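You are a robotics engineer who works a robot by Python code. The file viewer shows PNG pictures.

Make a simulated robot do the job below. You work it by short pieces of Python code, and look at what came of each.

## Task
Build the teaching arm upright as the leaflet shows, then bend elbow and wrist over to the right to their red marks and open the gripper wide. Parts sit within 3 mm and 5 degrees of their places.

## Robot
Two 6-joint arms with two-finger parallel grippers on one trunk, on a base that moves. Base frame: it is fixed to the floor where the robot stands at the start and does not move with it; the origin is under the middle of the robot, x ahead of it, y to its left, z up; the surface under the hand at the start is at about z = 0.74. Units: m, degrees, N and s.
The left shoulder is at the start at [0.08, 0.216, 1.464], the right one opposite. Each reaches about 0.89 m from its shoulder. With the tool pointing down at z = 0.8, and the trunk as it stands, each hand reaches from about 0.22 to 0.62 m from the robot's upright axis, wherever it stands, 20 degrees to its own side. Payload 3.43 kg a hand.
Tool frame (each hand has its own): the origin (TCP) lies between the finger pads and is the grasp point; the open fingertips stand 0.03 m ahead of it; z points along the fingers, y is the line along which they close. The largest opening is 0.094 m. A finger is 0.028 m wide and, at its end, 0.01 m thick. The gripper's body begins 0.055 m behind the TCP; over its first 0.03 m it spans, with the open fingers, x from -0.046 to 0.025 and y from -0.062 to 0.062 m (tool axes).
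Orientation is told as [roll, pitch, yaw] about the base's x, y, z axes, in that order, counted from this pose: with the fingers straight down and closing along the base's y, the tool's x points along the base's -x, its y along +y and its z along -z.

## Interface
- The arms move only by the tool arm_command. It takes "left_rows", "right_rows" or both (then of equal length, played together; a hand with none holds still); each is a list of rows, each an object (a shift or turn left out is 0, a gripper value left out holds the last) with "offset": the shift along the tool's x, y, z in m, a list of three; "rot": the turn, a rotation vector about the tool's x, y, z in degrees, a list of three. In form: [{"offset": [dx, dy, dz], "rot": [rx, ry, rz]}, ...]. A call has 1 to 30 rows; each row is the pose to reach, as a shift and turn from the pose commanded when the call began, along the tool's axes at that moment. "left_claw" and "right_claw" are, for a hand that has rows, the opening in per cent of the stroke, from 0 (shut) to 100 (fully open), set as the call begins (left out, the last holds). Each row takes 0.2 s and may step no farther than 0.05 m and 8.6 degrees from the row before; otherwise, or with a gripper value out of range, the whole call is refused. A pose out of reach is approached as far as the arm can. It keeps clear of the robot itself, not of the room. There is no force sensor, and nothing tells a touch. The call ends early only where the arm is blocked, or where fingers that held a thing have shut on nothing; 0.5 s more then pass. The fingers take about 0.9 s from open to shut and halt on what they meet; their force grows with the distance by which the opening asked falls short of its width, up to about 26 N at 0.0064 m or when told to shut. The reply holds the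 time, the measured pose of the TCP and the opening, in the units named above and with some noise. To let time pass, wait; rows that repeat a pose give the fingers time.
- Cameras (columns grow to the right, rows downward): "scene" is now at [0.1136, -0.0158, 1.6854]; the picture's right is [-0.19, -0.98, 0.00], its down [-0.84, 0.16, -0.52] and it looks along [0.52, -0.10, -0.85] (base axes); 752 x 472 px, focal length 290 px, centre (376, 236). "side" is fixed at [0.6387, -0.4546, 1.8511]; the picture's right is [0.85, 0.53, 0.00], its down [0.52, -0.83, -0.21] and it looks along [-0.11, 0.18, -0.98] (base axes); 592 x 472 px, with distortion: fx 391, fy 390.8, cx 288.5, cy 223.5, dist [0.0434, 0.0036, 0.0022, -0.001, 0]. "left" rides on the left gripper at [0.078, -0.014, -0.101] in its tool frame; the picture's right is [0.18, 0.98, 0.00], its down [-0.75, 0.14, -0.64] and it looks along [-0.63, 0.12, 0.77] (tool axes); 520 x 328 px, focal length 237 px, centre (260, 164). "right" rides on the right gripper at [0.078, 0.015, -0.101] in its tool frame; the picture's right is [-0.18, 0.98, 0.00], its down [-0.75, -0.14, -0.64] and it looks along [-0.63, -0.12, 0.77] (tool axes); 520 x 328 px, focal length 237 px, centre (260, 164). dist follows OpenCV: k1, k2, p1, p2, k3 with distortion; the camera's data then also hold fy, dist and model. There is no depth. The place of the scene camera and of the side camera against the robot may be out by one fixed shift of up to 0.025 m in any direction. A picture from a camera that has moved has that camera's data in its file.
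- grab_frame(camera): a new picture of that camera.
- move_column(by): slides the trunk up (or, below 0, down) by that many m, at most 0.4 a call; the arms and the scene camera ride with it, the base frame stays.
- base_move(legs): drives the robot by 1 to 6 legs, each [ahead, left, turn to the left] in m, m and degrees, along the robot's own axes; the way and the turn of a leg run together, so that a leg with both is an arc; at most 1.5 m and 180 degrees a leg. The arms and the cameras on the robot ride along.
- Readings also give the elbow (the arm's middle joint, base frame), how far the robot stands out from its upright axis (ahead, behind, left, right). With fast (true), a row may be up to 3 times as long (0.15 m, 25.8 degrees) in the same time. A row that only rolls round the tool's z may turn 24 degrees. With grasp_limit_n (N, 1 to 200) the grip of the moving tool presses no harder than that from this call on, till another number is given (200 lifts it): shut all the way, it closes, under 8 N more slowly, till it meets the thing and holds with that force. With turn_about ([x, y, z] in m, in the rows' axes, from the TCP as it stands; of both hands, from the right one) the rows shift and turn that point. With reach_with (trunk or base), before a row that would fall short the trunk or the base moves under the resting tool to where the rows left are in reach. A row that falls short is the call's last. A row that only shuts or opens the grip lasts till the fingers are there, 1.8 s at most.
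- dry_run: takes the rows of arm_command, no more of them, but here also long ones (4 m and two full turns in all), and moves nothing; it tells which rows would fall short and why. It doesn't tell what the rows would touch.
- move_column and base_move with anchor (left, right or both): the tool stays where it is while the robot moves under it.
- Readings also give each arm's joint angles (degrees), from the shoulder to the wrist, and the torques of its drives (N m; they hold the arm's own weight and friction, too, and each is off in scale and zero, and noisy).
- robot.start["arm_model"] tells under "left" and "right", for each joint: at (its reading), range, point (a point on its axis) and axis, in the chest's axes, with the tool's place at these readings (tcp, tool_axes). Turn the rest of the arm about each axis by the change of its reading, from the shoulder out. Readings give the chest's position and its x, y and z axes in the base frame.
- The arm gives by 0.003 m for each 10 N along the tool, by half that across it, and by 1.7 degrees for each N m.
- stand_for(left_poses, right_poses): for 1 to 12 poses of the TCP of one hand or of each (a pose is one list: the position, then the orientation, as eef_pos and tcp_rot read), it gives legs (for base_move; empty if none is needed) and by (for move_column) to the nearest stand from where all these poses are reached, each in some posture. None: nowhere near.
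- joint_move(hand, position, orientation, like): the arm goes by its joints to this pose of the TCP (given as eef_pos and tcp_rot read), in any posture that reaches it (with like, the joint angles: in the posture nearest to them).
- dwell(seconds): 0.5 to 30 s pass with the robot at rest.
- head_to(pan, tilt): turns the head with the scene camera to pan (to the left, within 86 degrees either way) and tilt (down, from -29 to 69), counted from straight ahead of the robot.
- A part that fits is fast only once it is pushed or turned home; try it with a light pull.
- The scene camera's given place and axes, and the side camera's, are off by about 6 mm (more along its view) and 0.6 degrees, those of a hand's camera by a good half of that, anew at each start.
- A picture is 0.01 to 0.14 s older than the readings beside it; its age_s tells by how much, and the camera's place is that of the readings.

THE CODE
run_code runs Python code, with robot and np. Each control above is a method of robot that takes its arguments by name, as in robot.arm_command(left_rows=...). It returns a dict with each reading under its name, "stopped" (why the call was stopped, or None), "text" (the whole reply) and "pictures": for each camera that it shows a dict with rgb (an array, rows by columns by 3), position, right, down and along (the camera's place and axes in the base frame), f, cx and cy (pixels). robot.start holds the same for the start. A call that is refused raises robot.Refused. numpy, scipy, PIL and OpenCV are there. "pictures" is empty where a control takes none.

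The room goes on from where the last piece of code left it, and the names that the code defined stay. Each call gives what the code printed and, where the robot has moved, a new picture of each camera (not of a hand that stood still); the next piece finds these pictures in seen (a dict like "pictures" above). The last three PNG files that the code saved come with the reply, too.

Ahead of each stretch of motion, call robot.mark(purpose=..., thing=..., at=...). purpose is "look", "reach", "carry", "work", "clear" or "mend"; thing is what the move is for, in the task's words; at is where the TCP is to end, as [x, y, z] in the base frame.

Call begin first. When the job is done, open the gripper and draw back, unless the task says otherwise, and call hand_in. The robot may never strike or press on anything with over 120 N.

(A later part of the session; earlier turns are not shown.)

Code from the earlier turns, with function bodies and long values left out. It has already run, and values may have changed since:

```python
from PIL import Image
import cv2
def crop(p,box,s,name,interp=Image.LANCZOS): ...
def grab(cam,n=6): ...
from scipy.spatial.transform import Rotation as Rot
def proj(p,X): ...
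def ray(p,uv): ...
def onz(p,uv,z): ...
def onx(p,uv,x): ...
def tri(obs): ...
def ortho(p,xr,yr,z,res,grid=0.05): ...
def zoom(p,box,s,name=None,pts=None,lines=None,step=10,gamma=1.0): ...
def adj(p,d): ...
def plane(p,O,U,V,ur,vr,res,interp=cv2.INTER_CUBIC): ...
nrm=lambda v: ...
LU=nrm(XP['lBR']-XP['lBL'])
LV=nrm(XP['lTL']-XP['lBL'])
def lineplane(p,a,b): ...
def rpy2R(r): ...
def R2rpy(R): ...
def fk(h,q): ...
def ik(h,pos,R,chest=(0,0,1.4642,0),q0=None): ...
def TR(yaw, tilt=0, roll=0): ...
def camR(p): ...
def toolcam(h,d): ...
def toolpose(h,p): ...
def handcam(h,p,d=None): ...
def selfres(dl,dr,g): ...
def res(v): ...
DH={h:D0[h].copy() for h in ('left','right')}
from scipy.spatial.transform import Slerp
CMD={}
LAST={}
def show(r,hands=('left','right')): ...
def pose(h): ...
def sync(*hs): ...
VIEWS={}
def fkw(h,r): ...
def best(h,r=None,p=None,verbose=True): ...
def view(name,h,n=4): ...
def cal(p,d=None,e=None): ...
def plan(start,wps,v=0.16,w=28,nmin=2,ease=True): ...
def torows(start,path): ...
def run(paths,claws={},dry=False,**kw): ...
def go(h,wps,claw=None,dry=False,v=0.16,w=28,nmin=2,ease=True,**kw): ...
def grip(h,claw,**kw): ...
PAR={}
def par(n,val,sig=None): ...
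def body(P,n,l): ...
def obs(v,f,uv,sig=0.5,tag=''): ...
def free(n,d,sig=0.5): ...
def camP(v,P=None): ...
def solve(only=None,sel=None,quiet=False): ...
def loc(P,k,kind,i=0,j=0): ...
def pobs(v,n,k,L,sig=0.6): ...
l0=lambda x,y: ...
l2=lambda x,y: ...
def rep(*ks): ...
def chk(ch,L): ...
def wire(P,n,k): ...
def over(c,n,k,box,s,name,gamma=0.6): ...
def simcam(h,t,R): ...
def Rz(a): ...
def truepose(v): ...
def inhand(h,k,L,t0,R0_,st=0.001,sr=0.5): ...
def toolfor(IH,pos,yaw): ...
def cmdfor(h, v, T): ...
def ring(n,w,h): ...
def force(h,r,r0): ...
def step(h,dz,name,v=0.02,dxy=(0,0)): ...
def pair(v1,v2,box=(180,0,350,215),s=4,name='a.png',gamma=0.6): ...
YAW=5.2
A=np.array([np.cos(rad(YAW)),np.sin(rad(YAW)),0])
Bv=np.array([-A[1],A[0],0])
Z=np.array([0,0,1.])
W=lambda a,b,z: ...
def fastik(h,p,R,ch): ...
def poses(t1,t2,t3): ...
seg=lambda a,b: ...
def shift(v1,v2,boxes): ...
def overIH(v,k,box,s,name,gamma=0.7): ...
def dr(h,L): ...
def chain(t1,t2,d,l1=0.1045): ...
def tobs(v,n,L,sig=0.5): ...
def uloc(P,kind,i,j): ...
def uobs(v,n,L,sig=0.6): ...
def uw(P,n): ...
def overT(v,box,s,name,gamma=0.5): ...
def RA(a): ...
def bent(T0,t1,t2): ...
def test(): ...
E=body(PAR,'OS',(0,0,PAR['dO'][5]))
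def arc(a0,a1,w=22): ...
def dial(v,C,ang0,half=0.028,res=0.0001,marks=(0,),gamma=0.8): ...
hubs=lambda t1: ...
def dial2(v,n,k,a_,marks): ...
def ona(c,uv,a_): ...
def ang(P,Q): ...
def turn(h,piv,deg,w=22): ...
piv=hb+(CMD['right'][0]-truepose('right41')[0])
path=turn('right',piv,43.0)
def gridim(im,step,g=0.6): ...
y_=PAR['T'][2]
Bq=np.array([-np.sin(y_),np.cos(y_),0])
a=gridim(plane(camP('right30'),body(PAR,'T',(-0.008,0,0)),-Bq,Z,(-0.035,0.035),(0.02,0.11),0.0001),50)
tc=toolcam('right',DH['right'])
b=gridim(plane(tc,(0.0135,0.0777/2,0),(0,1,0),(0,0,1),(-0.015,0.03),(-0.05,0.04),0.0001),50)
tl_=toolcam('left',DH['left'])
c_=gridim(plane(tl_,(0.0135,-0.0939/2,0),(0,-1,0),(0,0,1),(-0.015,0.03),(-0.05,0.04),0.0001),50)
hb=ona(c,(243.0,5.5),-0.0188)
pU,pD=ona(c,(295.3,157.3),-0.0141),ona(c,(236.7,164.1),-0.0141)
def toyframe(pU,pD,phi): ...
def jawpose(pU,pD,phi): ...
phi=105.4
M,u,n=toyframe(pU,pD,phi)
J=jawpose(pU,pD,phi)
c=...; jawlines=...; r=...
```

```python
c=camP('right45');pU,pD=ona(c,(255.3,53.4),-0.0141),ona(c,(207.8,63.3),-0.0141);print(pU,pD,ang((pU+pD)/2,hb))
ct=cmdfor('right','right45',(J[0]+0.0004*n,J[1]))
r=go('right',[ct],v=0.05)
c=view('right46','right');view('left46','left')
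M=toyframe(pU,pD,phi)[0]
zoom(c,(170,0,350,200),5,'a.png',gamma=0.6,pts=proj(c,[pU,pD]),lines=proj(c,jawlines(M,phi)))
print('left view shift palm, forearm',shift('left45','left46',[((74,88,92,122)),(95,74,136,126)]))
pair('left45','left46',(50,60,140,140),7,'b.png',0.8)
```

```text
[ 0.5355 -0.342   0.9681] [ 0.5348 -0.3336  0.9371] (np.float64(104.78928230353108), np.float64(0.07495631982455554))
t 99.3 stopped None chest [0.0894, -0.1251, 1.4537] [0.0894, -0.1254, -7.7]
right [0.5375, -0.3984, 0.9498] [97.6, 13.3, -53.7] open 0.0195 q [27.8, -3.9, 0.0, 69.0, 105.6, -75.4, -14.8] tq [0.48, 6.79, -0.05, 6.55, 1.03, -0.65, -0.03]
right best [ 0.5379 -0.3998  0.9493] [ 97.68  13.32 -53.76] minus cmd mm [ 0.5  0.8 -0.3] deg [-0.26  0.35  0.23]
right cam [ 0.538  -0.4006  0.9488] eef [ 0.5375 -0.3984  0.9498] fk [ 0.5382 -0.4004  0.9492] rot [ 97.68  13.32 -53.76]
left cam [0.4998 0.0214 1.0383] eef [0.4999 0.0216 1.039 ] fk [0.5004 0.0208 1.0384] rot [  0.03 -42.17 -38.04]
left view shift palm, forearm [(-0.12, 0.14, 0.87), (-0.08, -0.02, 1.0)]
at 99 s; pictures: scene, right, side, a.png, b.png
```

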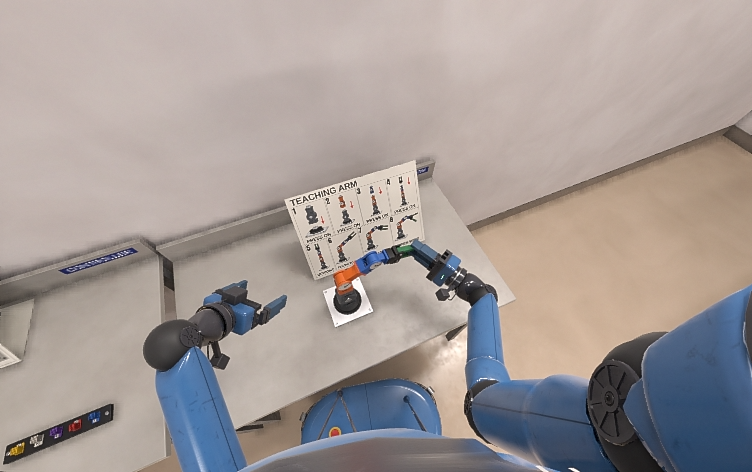

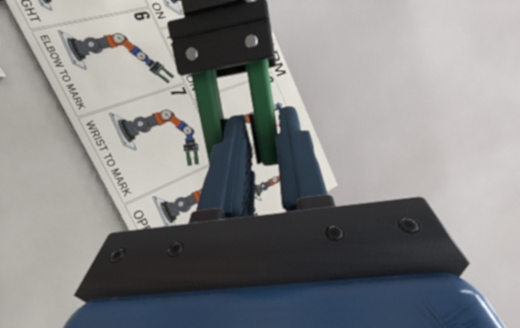

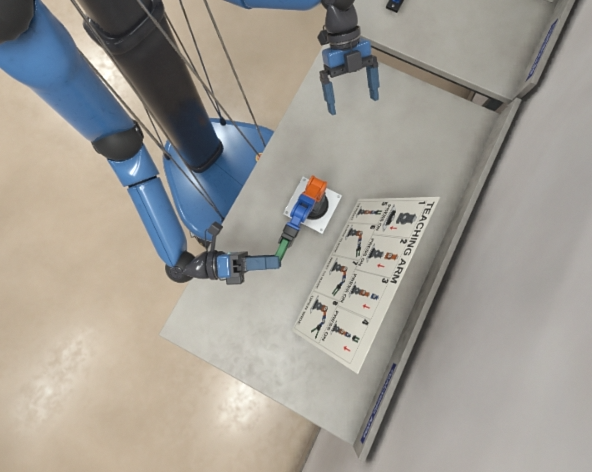

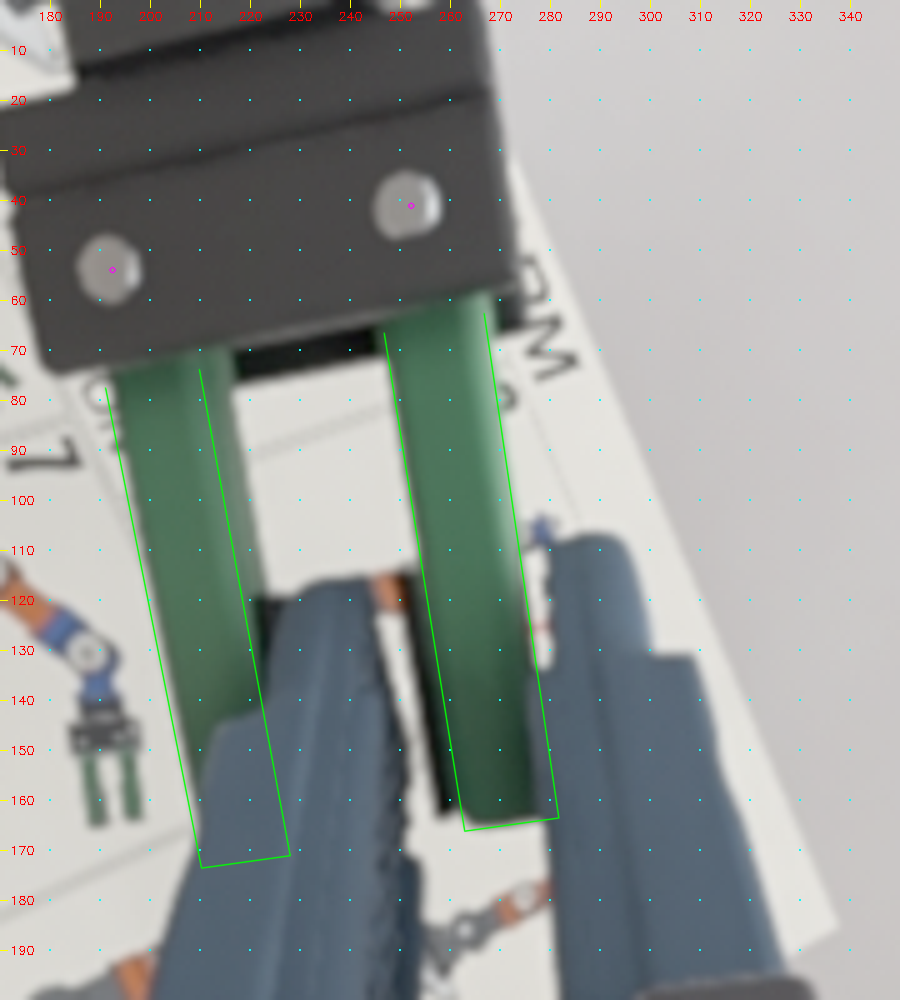

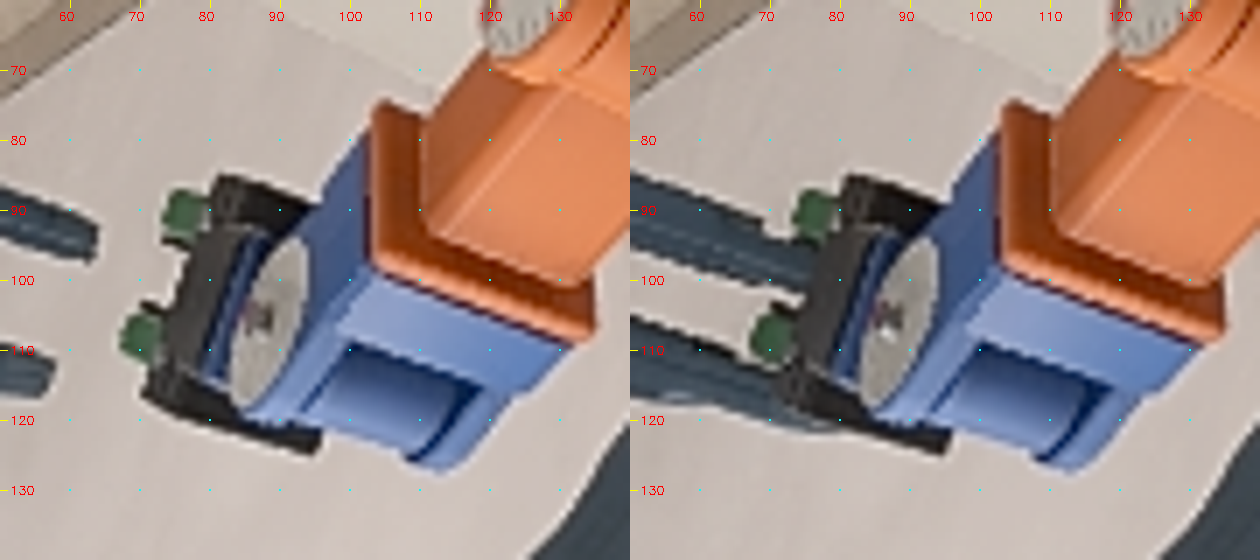

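```python
c=camP('right46');pU,pD=ona(c,(251.3,41),-0.0141),ona(c,(191.7,53.8),-0.0141)
piv=pU+(CMD['right'][0]-truepose('right46')[0])
r=run({'right':turn('right',piv,-38)},dry=True)
if 'every row' in r['text']:
    robot.mark(purpose='work',thing='gripper of the teaching arm: open its jaws wide',at=[float(x) for x in turn('right',piv,-30)[-1][0]])
    r=grip('right',0,grasp_limit_n=10)
    view('right47','right')
    if 0.008<r['right_opening']<0.018:
        r=run({'right':turn('right',piv,-15,w=18)})
        c=view('right48','right');view('left48','left')
        pair('right47','right48',(130,0,330,190),4,'a.png')
        print('left view shift palm, forearm',shift('left45','left48',[((78,88,92,120)),(95,74,136,126)]))
        pair('left45','left48',(50,60,140,140),7,'b.png',0.8)
```

```text
10 rows every row is in reach
t 100.3 stopped None chest [0.0893, -0.1251, 1.4537] [0.0894, -0.1254, -7.7]
right [0.5376, -0.3983, 0.9498] [98.1, 13.6, -53.6] open 0.0145 q [27.7, -3.7, 0.0, 68.5, 106.1, -75.6, -14.9] tq [0.28, 7.1, -0.07, 6.6, 1.01, -0.54, -0.08]
right best [ 0.5381 -0.3997  0.9492] [ 98.11  13.62 -53.61] minus cmd mm [ 0.7  1.  -0.4] deg [0.23 0.19 0.28]
right cam [ 0.538  -0.4004  0.9484] eef [ 0.5376 -0.3983  0.9498] fk [ 0.5386 -0.4003  0.9494] rot [ 98.11  13.62 -53.61]
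t 101.9 stopped None chest [0.0894, -0.1251, 1.4536] [0.0894, -0.1254, -7.7]
right [0.5378, -0.4017, 0.9653] [90.4, 0.2, -54.7] open 0.0145 q [28.7, -6.7, 0.0, 80.2, 95.7, -72.6, -17.3] tq [0.4, 6.51, -0.06, 7.39, 1.28, -0.4, -0.02]
right best [ 0.5382 -0.4024  0.9654] [ 90.37   0.19 -54.76] minus cmd mm [0.6 1.  0.2] deg [-0.22 -0.02  0.04]
right cam [ 0.5385 -0.4025  0.9657] eef [ 0.5378 -0.4017  0.9653] fk [ 0.5385 -0.4029  0.9651] rot [ 90.37   0.19 -54.76]
left cam [0.4998 0.0214 1.0383] eef [0.4999 0.0216 1.039 ] fk [0.5004 0.0209 1.0383] rot [  0.   -42.16 -38.01]
left view shift palm, forearm [(0.03, -0.18, 0.97), (-0.08, 0.05, 0.99)]
at 102 s; pictures: scene, right, side, a.png, b.png
```

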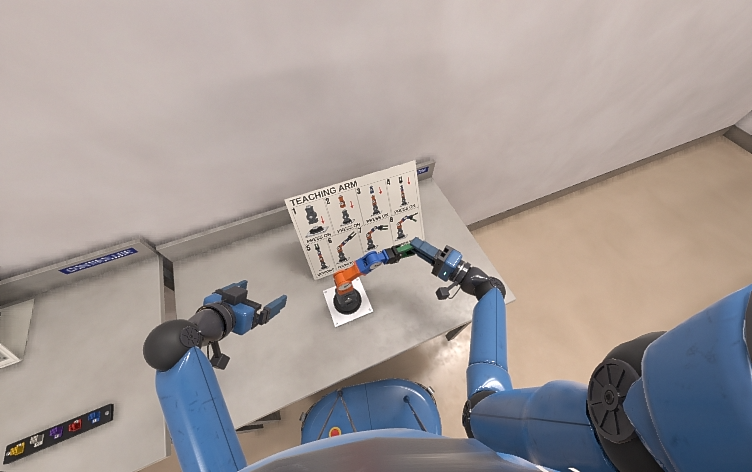

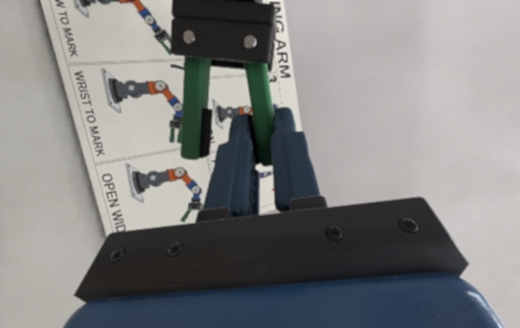

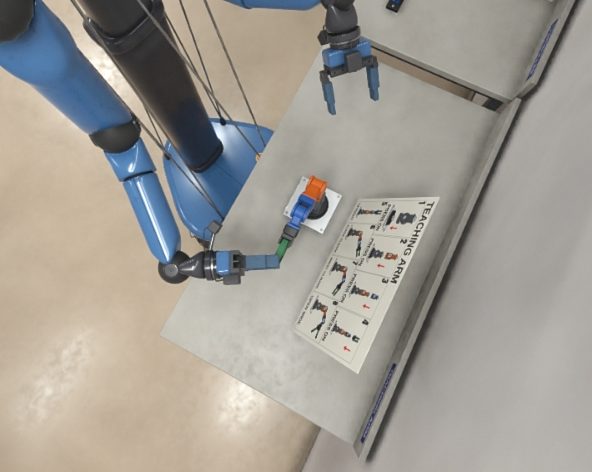

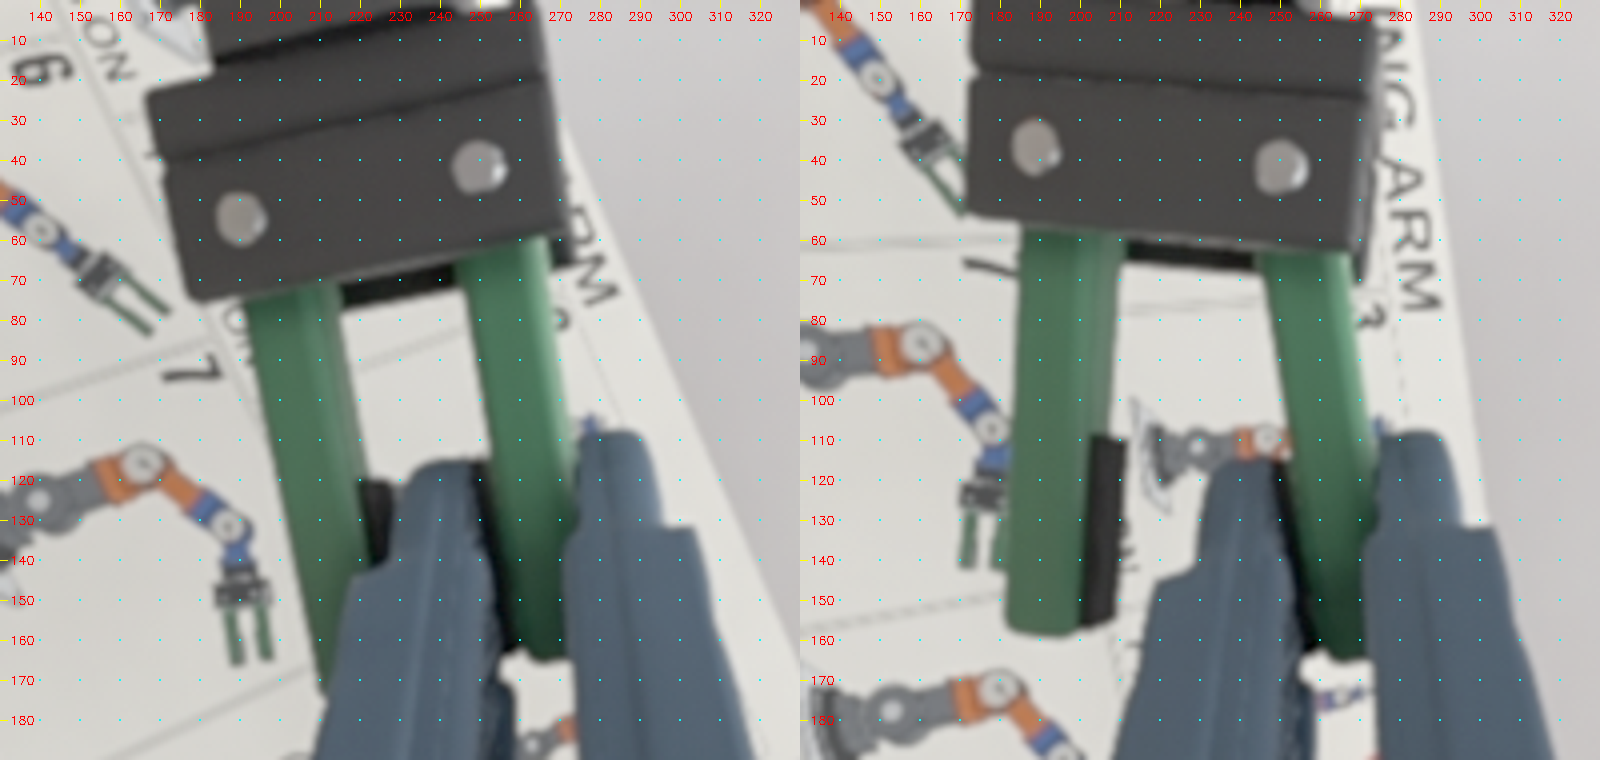

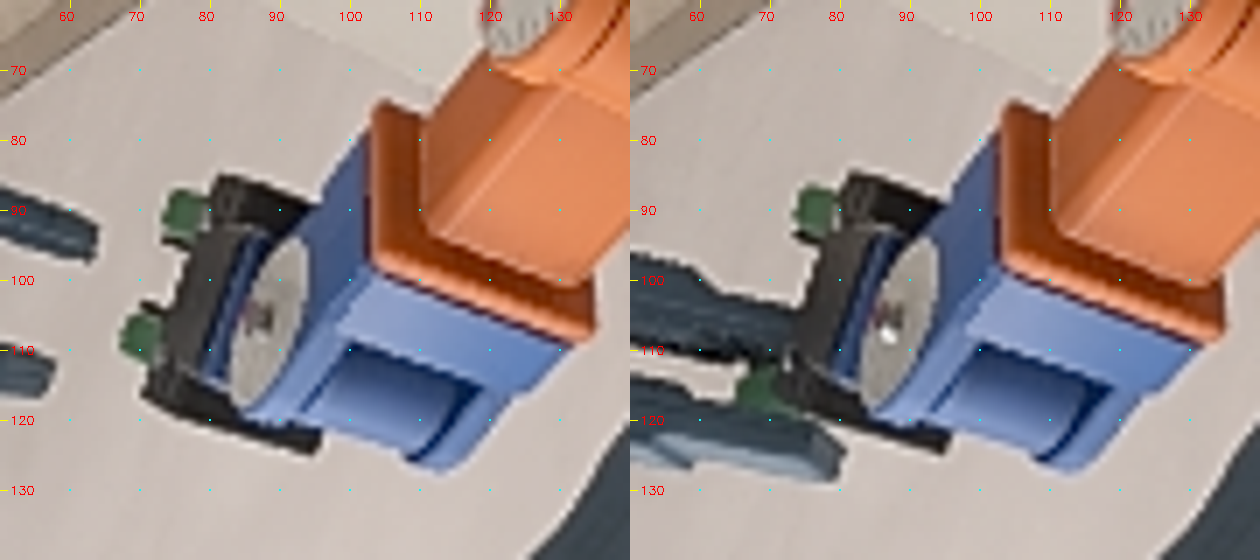

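```python
def pins(v,guess):
    g=cv2.cvtColor(VIEWS[v]['rgb'],cv2.COLOR_RGB2GRAY).astype(float);out=[]
    yy,xx=np.mgrid[:g.shape[0],:g.shape[1]]
    for uv in guess:
        for it in range(4):
            d=np.hypot(xx+.5-uv[0],yy+.5-uv[1]);th_=(np.median(g[d<3])+np.median(g[(d>8.5)&(d<11)]))/2
            m=(d<10)&(g>th_);uv=(xx[m].mean()+.5,yy[m].mean()+.5)
        out.append(uv)
    return np.array(out)
def state(v,aU=None,aD=None,name='a.png',box=(100,0,400,200)):
    c=camP(v);uv=pins(v,proj(c,[pU,pD]));a,b=ona(c,uv[0],-0.0141),ona(c,uv[1],-0.0141)
    ph=ang((a+b)/2,hb)[0];print('pins',np.round(uv,1).tolist(),'palm dir',round(ph,2),'pin line',round(ang(a,b)[0]+90,2))
    if aU is not None: zoom(c,box,5,name,gamma=0.6,lines=proj(c,jawlines(toyframe(a,b,ph)[0],ph,aU,aD)))
    return a,b,ph
state('right48')
r=run({'right':turn('right',piv,-15.5,w=18)})
view('right49','right');view('left49','left');state('right49',30,0)
print('left view shift palm, forearm',shift('left45','left49',[((78,88,92,120)),(95,74,136,126)]))
```

```text
pins [[250.3, 41.8], [188.9, 36.9]] palm dir 105.21 pin line 105.53
t 103.6 stopped None chest [0.0887, -0.1256, 1.4545] [0.0894, -0.1254, -7.7]
right [0.5368, -0.3998, 0.982] [82.5, -12.8, -54.0] open 0.0145 q [27.9, -9.7, 0.0, 91.4, 85.3, -69.3, -19.1] tq [0.71, 6.17, 0.05, 7.08, 1.04, -0.41, -0.04]
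right best [ 0.5374 -0.4006  0.9825] [ 82.54 -12.79 -54.01] minus cmd mm [-0.2  1.4  1. ] deg [ 0.14  0.18 -0.09]
right cam [ 0.5381 -0.4007  0.9828] eef [ 0.5368 -0.3998  0.982 ] fk [ 0.5371 -0.4012  0.9827] rot [ 82.54 -12.79 -54.01]
left cam [0.4997 0.021  1.0383] eef [0.5    0.0213 1.039 ] fk [0.4996 0.0204 1.0392] rot [  0.04 -42.16 -38.05]
pins [[250.1, 42.0], [191.7, 19.9]] palm dir 104.53 pin line 105.26
left view shift palm, forearm [(0.02, 0.07, 0.99), (0.07, 0.05, 1.0)]
at 104 s; pictures: scene, right, side, a.png
```

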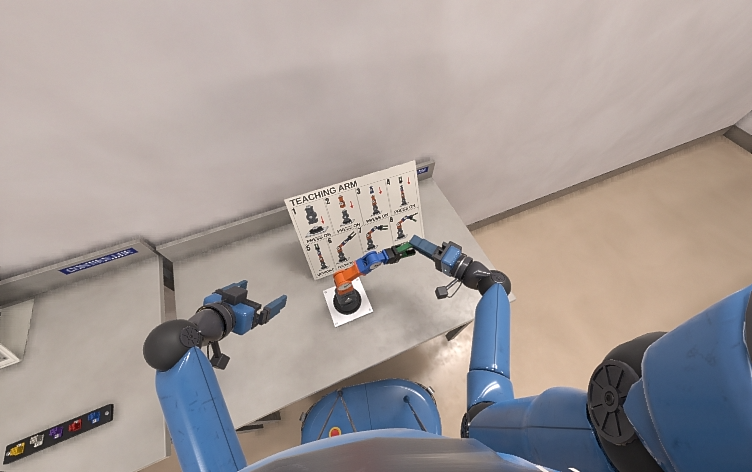

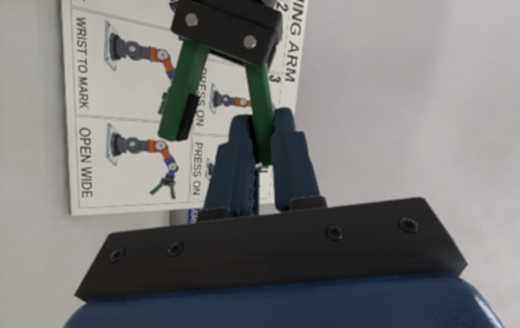

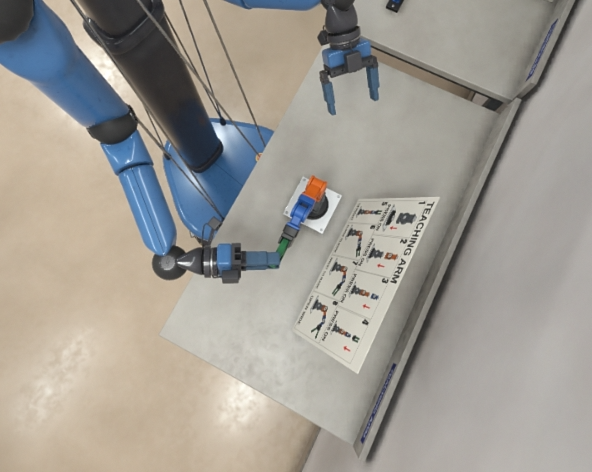

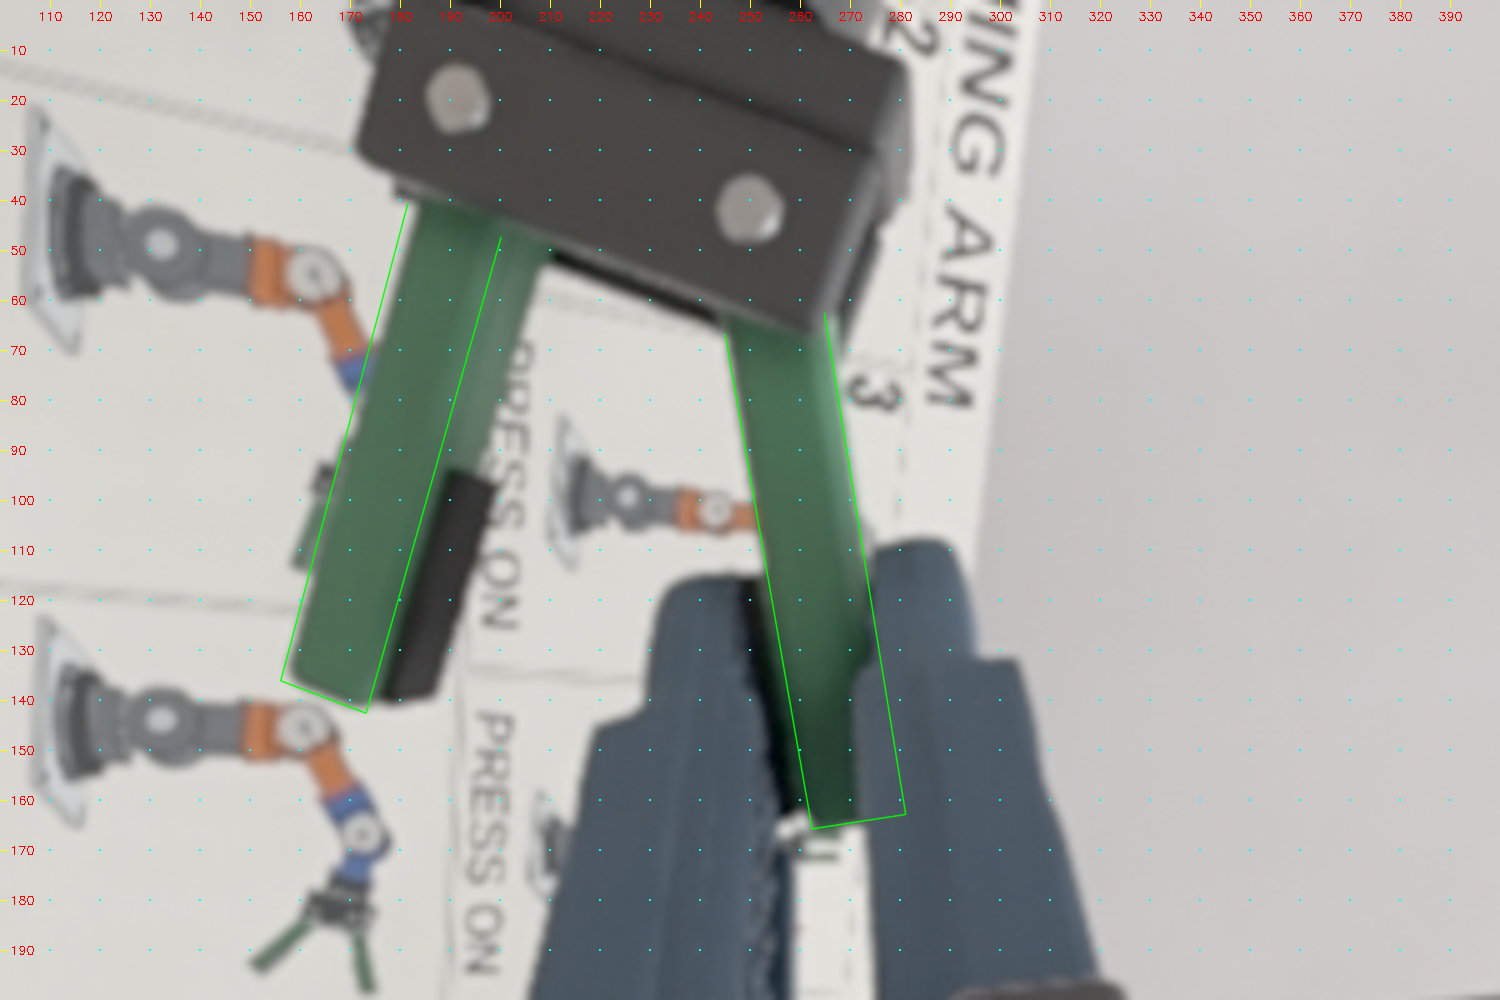

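```python
def leaf():
    ims=[]
    for v in ('left17','left18','left27','right49'):
        im=plane(camP(v),PAR['lBL'],LU,LV,(0.19,0.425),(0.04,0.135),0.0002);ims.append(im)
        f=im.astype(float);m=((f[...,1]-f[...,0]>6)&(f[...,1]-f[...,2]>8)&(f[...,1]<150)).astype(np.uint8)
        n_,lab,st,_=cv2.connectedComponentsWithStats(m);o=[]
        for i in range(1,n_):
            if st[i,4]>600:
                yy,xx=np.nonzero(lab==i);w,V=np.linalg.eigh(np.cov(xx,-yy));d=V[:,1]*np.sign(V[0,1]);o.append((int(xx.mean()),int(yy.mean()),round(np.degrees(np.arctan2(d[1],d[0])),1)))
        print(v,sorted(o))
    Image.fromarray(np.vstack(ims[1:3])).save('a.png')
leaf()
```

```text
left17 [(446, 170, np.float64(-19.2)), (461, 121, np.float64(-18.8)), (1003, 192, np.float64(-50.1)), (1035, 87, np.float64(11.9))]
left18 [(441, 169, np.float64(-19.7)), (459, 121, np.float64(-17.9)), (999, 191, np.float64(-50.4)), (1017, 90, np.float64(11.8))]
left27 [(444, 171, np.float64(-19.1)), (460, 122, np.float64(-17.6)), (998, 193, np.float64(-50.2)), (1030, 89, np.float64(11.9))]
right49 [(376, 79, np.float64(-10.7)), (1000, 185, np.float64(-48.5)), (1033, 82, np.float64(12.1))]
at 104 s; pictures: a.png
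```

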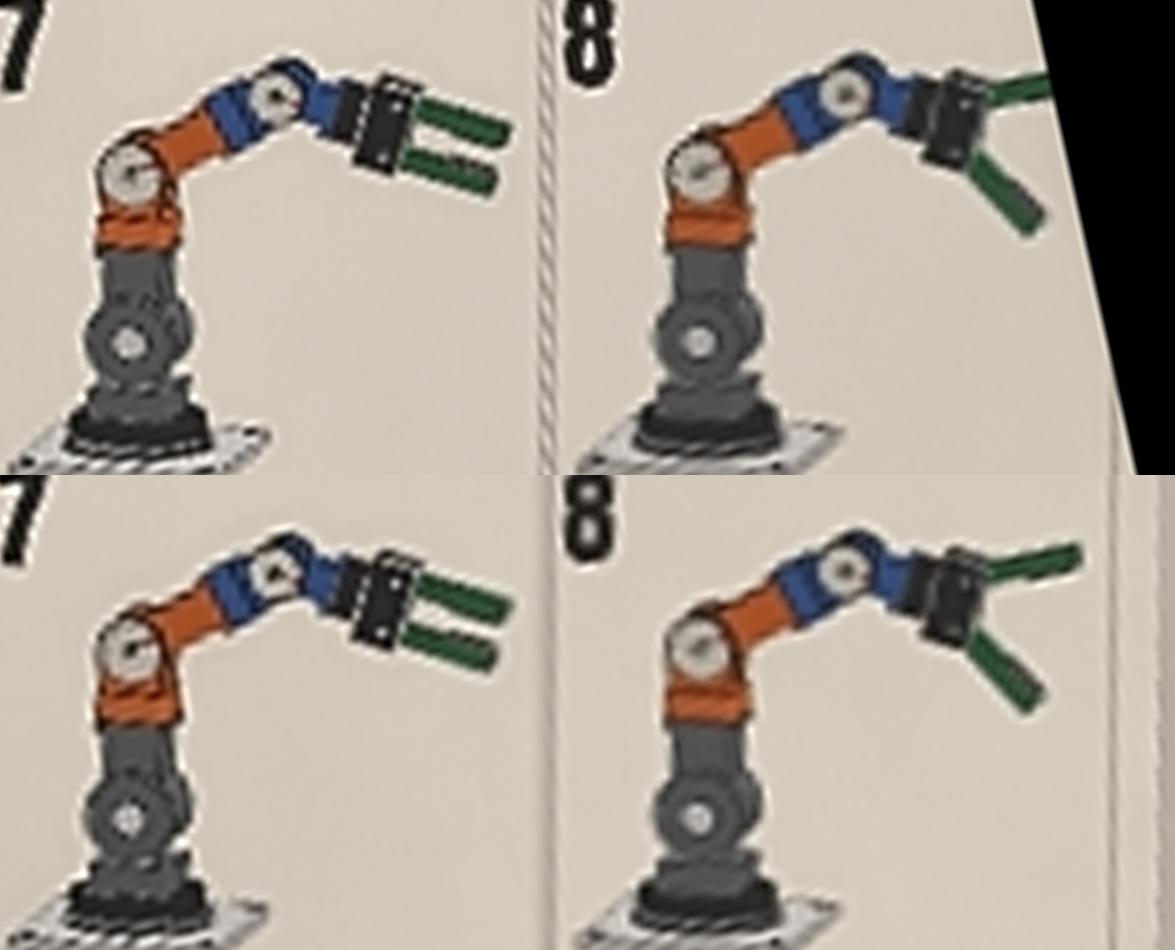

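```python
r=run({'right':turn('right',piv,-3,w=10)})
view('right50','right');view('left50','left');state('right50',33,0)
print('left view shift palm, forearm',shift('left49','left50',[((78,88,92,120)),(95,74,136,126)]))
```

```text
t 104.6 stopped None chest [0.0887, -0.1253, 1.4545] [0.0894, -0.1254, -7.7]
right [0.5375, -0.3997, 0.9858] [81.1, -14.9, -53.6] open 0.0145 q [27.7, -10.1, 0.0, 93.3, 83.5, -69.0, -19.2] tq [0.14, 5.63, -0.02, 6.8, 0.48, -0.31, -0.31]
right best [ 0.5374 -0.4004  0.9862] [ 81.21 -14.91 -53.58] minus cmd mm [-0.1  0.7  1.5] deg [0.65 0.24 0.01]
right cam [ 0.5375 -0.4009  0.9859] eef [ 0.5375 -0.3997  0.9858] fk [ 0.5372 -0.4006  0.9868] rot [ 81.21 -14.91 -53.58]
left cam [0.4998 0.0213 1.0382] eef [0.4999 0.0216 1.039 ] fk [0.4996 0.0204 1.0393] rot [ -0.01 -42.22 -38.03]
pins [[251.5, 41.7], [193.4, 18.8]] palm dir 103.14 pin line 103.57
left view shift palm, forearm [(-0.35, 0.39, 0.93), (-0.2, 0.0, 0.99)]
at 105 s; pictures: scene, right, side, a.png
```

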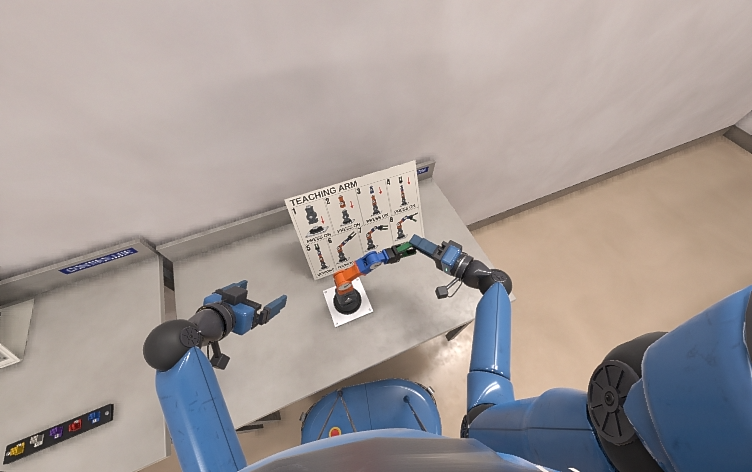

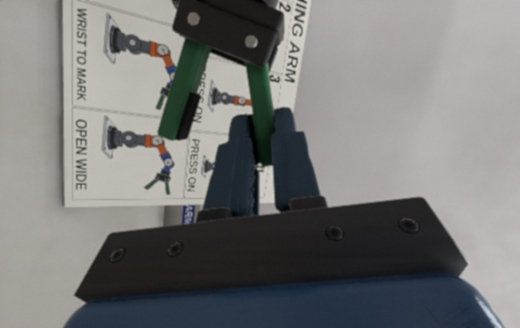

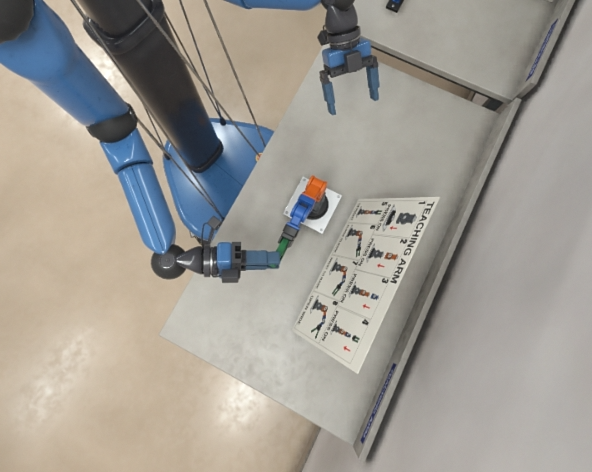

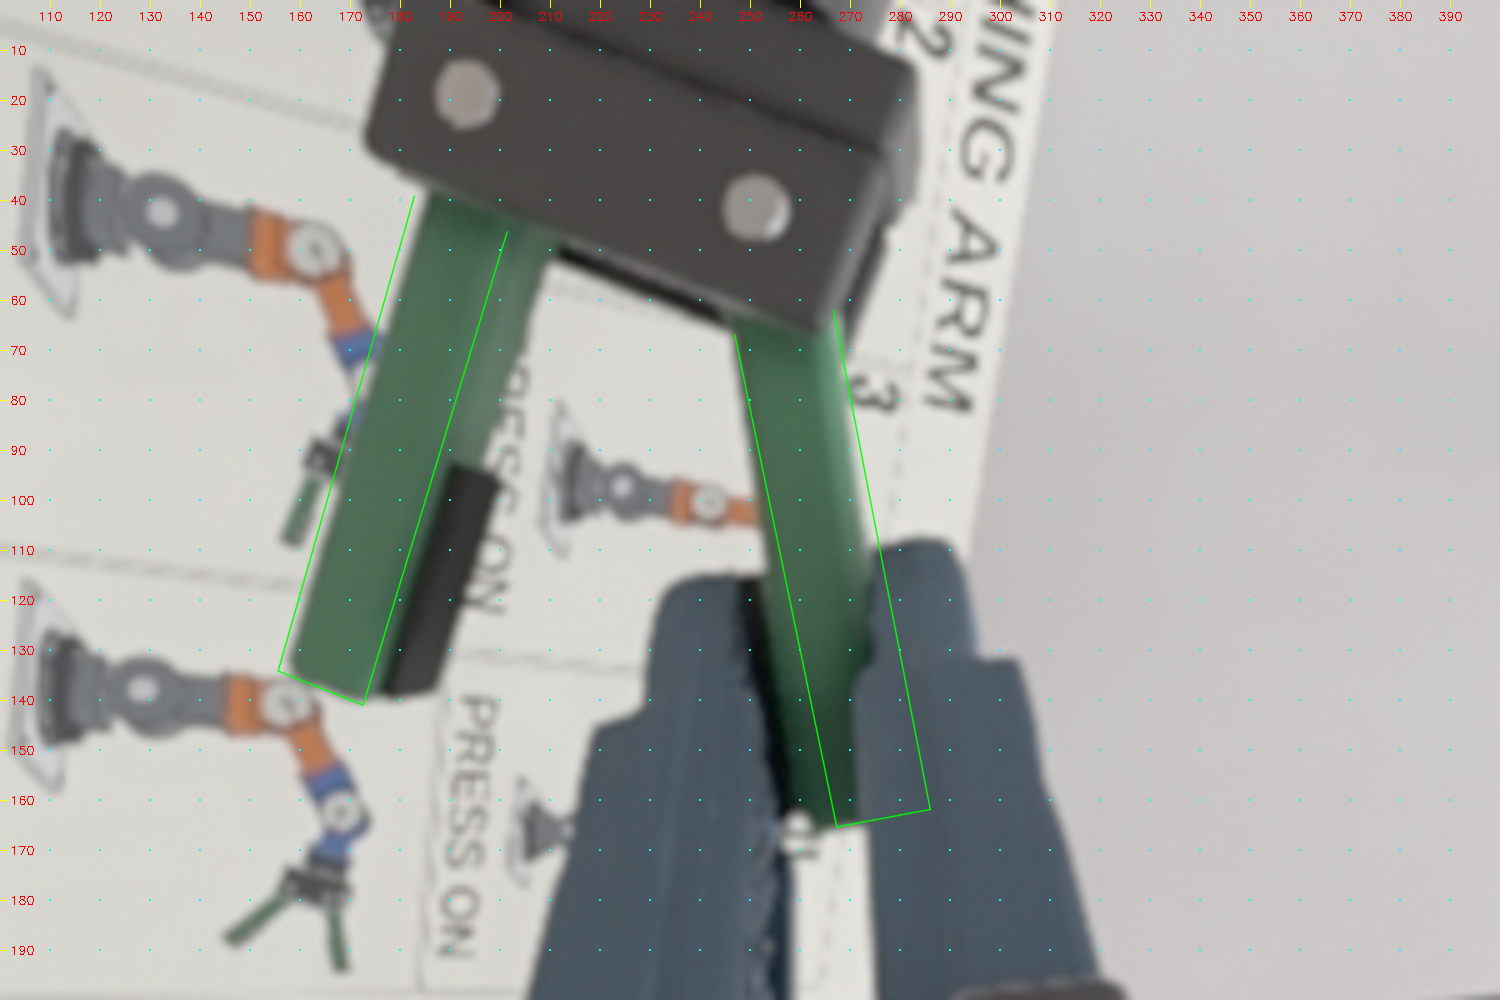

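```python
robot.mark(purpose='clear',thing='upper jaw of the teaching arm gripper',at=[float(x) for x in CMD['right'][0]])
r=grip('right',28)
view('right51','right');pU,pD,phi=state('right51')
M,u,n=toyframe(pU,pD,phi);Rj=RA(phi)@TR(YAW,60);J=(M+0.052*u-0.0148*n-0.020*Rj[:,2],Rj)
ct=cmdfor('right','right51',J);t,R=CMD['right']
Rm=Slerp([0,1],Rot.from_matrix([R,ct[1]]))(0.5).as_matrix()
wp=[(t-0.030*A,R),((t+ct[0])/2-0.037*A,Rm),(ct[0]-0.030*A,ct[1]),ct]
r=go('right',wp,v=0.06,dry=True)
if LAST['r']['right_opening']>0.023 and 'every row' in r['text']:
    robot.mark(purpose='reach',thing='lower jaw of the teaching arm gripper',at=[float(x) for x in J[0]])
    r=go('right',wp,v=0.06)
    view('right52','right');view('left52','left');state('right52',30,0,box=(150,0,450,200))
    print('left view shift palm, forearm',shift('left50','left52',[((78,88,92,120)),(95,74,136,126)]))
```

```text
t 105.3 stopped None chest [0.0886, -0.1252, 1.4544] [0.0894, -0.1254, -7.7]
right [0.5375, -0.3997, 0.9854] [81.2, -15.5, -53.6] open 0.0267 q [27.7, -10.2, 0.0, 93.3, 83.4, -68.8, -19.8] tq [0.23, 5.53, 0.04, 7.69, 1.1, -0.15, -0.11]
right best [ 0.5372 -0.4     0.9853] [ 81.11 -15.51 -53.58] minus cmd mm [-0.3  1.2  0.7] deg [ 0.11 -0.04 -0.02]
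right cam [ 0.5373 -0.3994  0.9847] eef [ 0.5375 -0.3997  0.9854] fk [ 0.5368 -0.4008  0.9858] rot [ 81.11 -15.51 -53.58]
pins [[253.3, 41.8], [195.2, 18.0]] palm dir 103.63 pin line 103.61
13 rows every row is in reach
t 108.4 stopped None chest [0.0886, -0.1253, 1.4545] [0.0894, -0.1254, -7.7]
right [0.5371, -0.3921, 0.926] [96.6, 11.6, -53.8] open 0.0267 q [26.9, -2.0, 0.0, 62.4, 106.2, -75.8, -21.2] tq [0.81, 6.88, -0.03, 6.43, 0.96, -0.66, -0.04]
right best [ 0.5377 -0.3933  0.925 ] [ 96.66  11.56 -53.79] minus cmd mm [0.3 2.1 0.4] deg [-0.2   0.06  0.3 ]
right cam [ 0.5384 -0.3939  0.9235] eef [ 0.5371 -0.3921  0.926 ] fk [ 0.5374 -0.394   0.9256] rot [ 96.66  11.56 -53.79]
left cam [0.4997 0.0213 1.0383] eef [0.4999 0.0215 1.039 ] fk [0.4996 0.0207 1.0392] rot [  0.01 -42.16 -38.07]
pins [[310.7, 28.2], [246.7, 41.4]] palm dir 103.17 pin line 103.64
left view shift palm, forearm [(0.19, -0.1, 0.96), (0.12, 0.0, 0.99)]
at 108 s; pictures: scene, right, side, a.png
```

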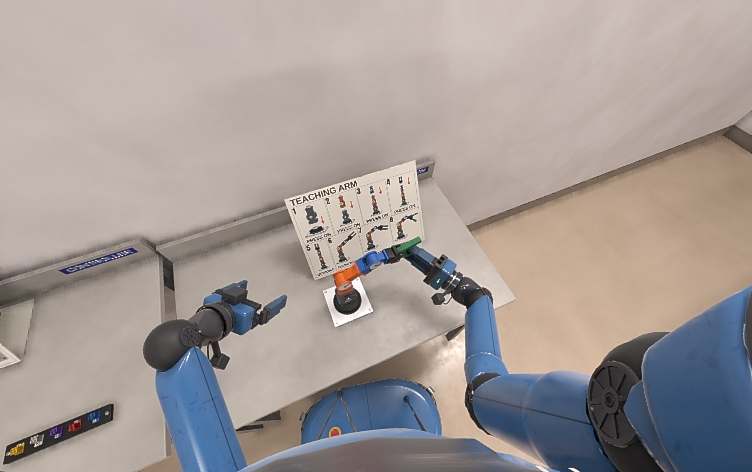

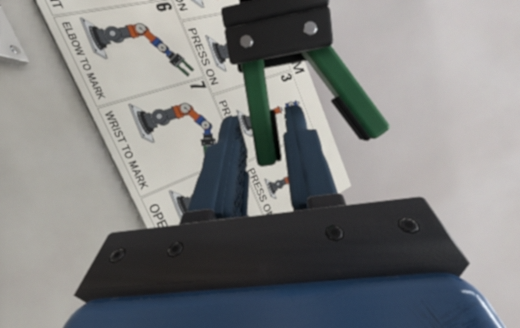

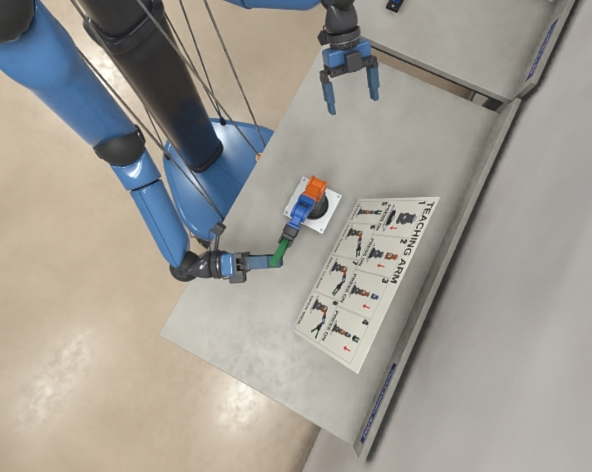

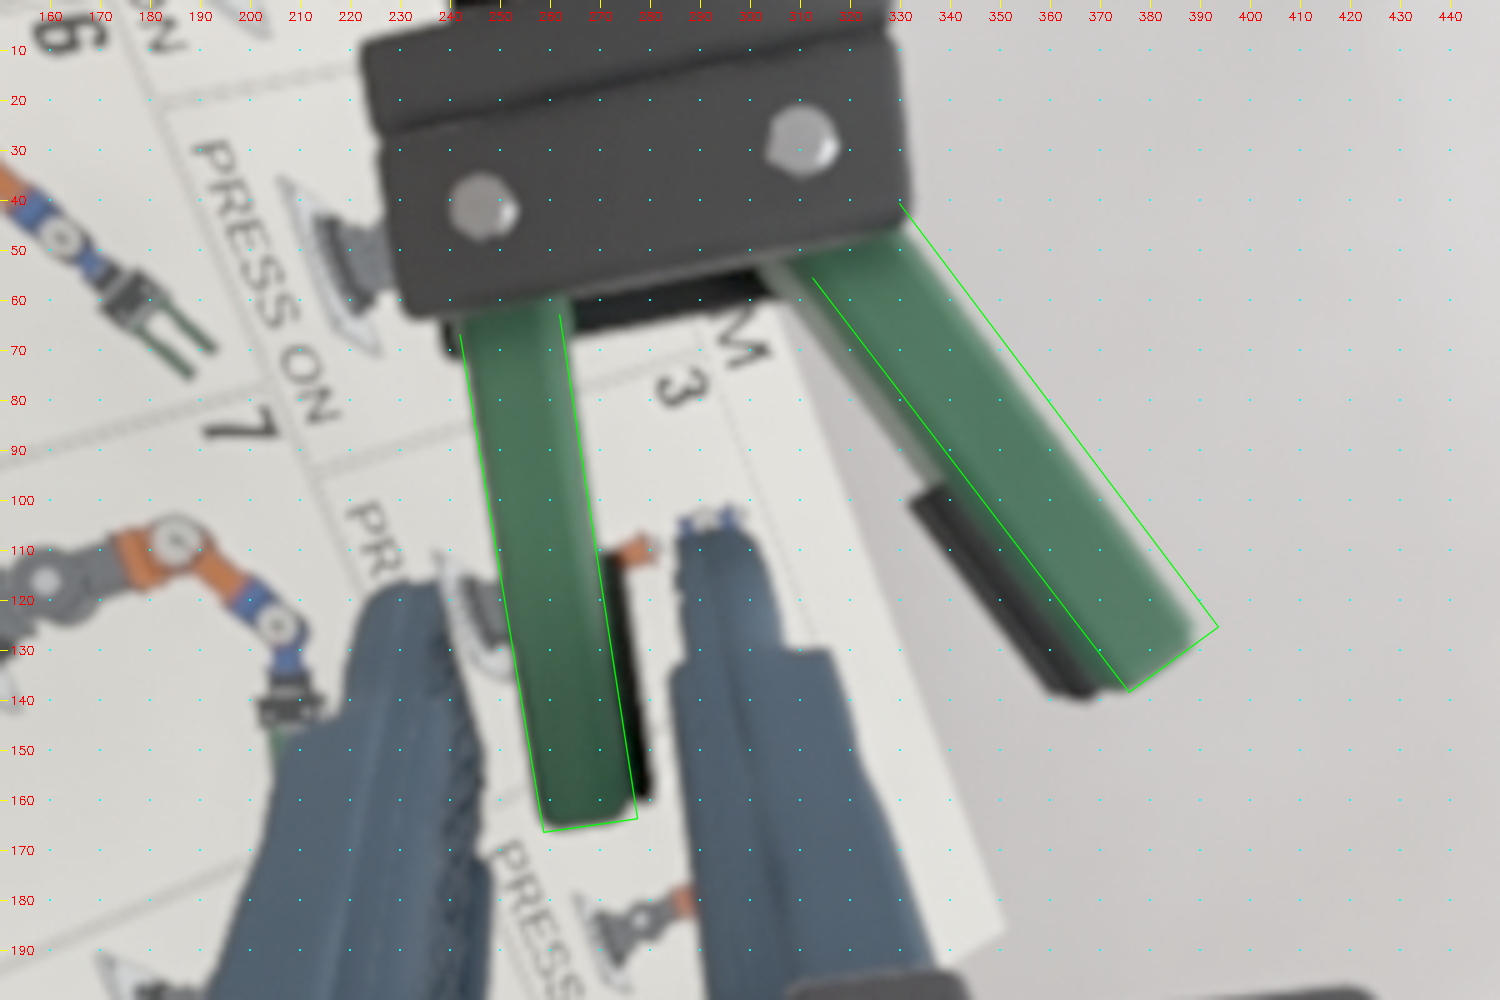

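```python
pU,pD,phi=state('right52')
off=CMD['right'][0]-truepose('right52')[0];piv=pD+off
path=turn('right',piv,30.6,w=18);t_,R_=path[-1];pw=hb+off
path.append((pw+RA(1.3)@(t_-pw),RA(1.3)@R_))
q,e,pp=ik('right',*path[-1],(0.0886,-0.1253,1.4545,-7.7),LAST['r']['right_joint angles']);print(q,e,'wrist',pp[5],'tcp',path[-1][0])
print('lowest of body',min((path[-1][0]+path[-1][1]@np.array(v))[2] for v in [(-0.085,-0.03,-0.14),(-0.046,-0.05,-0.11)]))
r=run({'right':path},dry=True)
if 'every row' in r['text'] and pp[5][2]>0.81:
    robot.mark(purpose='work',thing='gripper of the teaching arm: open its jaws wide',at=[float(x) for x in path[-1][0]])
    r=grip('right',0,grasp_limit_n=10)
    if 0.008<r['right_opening']<0.018:
        r=run({'right':path})
        view('right53','right');view('left53','left');state('right53',30,30,box=(170,0,470,200))
        print('left view shift palm, forearm',shift('left45','left53',[((78,88,92,120)),(95,74,136,126)]))
        pair('left45','left53',(50,60,140,140),7,'b.png',0.8)
```

```text
pins [[310.7, 28.2], [246.7, 41.4]] palm dir 103.17 pin line 103.64
[ 19.5  13.6   0.   17.8 130.4 -91.2 -23.6] 0.0 wrist [ 0.3656 -0.4663  0.8209] tcp [ 0.5358 -0.3783  0.8938]
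lowest of body 0.7704845132340716
11 rows every row is in reach
t 109.5 stopped None chest [0.0885, -0.1252, 1.4545] [0.0894, -0.1254, -7.7]
right [0.5373, -0.3921, 0.9263] [96.9, 11.8, -53.8] open 0.0146 q [26.9, -2.0, 0.0, 62.2, 106.4, -75.9, -21.1] tq [0.22, 7.64, -0.04, 5.69, 0.89, -0.71, -0.22]
right best [ 0.5376 -0.3933  0.9251] [ 96.86  11.83 -53.77] minus cmd mm [0.3 2.2 0.5] deg [0.13 0.06 0.28]
t 112.2 stopped None chest [0.0888, -0.1255, 1.4545] [0.0894, -0.1254, -7.7]
right [0.5368, -0.3766, 0.8941] [117.1, 38.0, -45.3] open 0.0145 q [19.1, 12.3, 0.0, 20.5, 130.8, -90.3, -22.7] tq [-0.05, 8.21, 0.02, 3.59, 0.44, -1.14, -0.14]
right best [ 0.5362 -0.3768  0.8945] [117.1   38.02 -45.25] minus cmd mm [0.4 1.5 0.7] deg [ 0.06 -0.16 -0.07]
right cam [ 0.5365 -0.3766  0.8946] eef [ 0.5368 -0.3766  0.8941] fk [ 0.5353 -0.3772  0.8949] rot [117.1   38.02 -45.25]
left cam [0.4998 0.0211 1.0382] eef [0.5    0.0213 1.039 ] fk [0.4997 0.0201 1.0393] rot [ -0.04 -42.19 -38.06]
numpy/_core/fromnumeric.py:3860: RuntimeWarning: Mean of empty slice.
  return _methods._mean(a, axis=axis, dtype=dtype,
numpy/_core/_methods.py:144: RuntimeWarning: invalid value encountered in scalar divide
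  ret = ret.dtype.type(ret / rcount)
code76:8: RuntimeWarning: Mean of empty slice.
  m=(d<10)&(g>th_);uv=(xx[m].mean()+.5,yy[m].mean()+.5)
pins [[nan, nan], [243.6, 41.4]] palm dir nan pin line nan
Traceback (most recent call last):
  File "code76", line 14, in state
    if aU is not None: zoom(c,box,5,name,gamma=0.6,lines=proj(c,jawlines(toyframe(a,b,ph)[0],ph,aU,aD)))
                       ~~~~^^^^^^^^^^^^^^^^^^^^^^^^^^^^^^^^^^^^^^^^^^^^^^^^^^^^^^^^^^^^^^^^^^^^^^^^^^^^^
  File "code4", line 18, in zoom
    for a_,b_ in zip(L[:-1],L[1:]): cv2.line(im,f(a_),f(b_),(0,255,0),1,cv2.LINE_AA,4)
                                                ~^^^^
  File "code4", line 13, in <lambda>
    f=lambda uv:tuple(int(round(q*16)) for q in ((uv[0]-box[0])*s-.5,(uv[1]-box[1])*s-.5))
                ~~~~~^^^^^^^^^^^^^^^^^^^^^^^^^^^^^^^^^^^^^^^^^^^^^^^^^^^^^^^^^^^^^^^^^^^^^
  File "code4", line 13, in <genexpr>
    f=lambda uv:tuple(int(round(q*16)) for q in ((uv[0]-box[0])*s-.5,(uv[1]-box[1])*s-.5))
                          ~~~~~^^^^^^
ValueError: cannot convert float NaN to integer
at 112 s; pictures: scene, right, side
```

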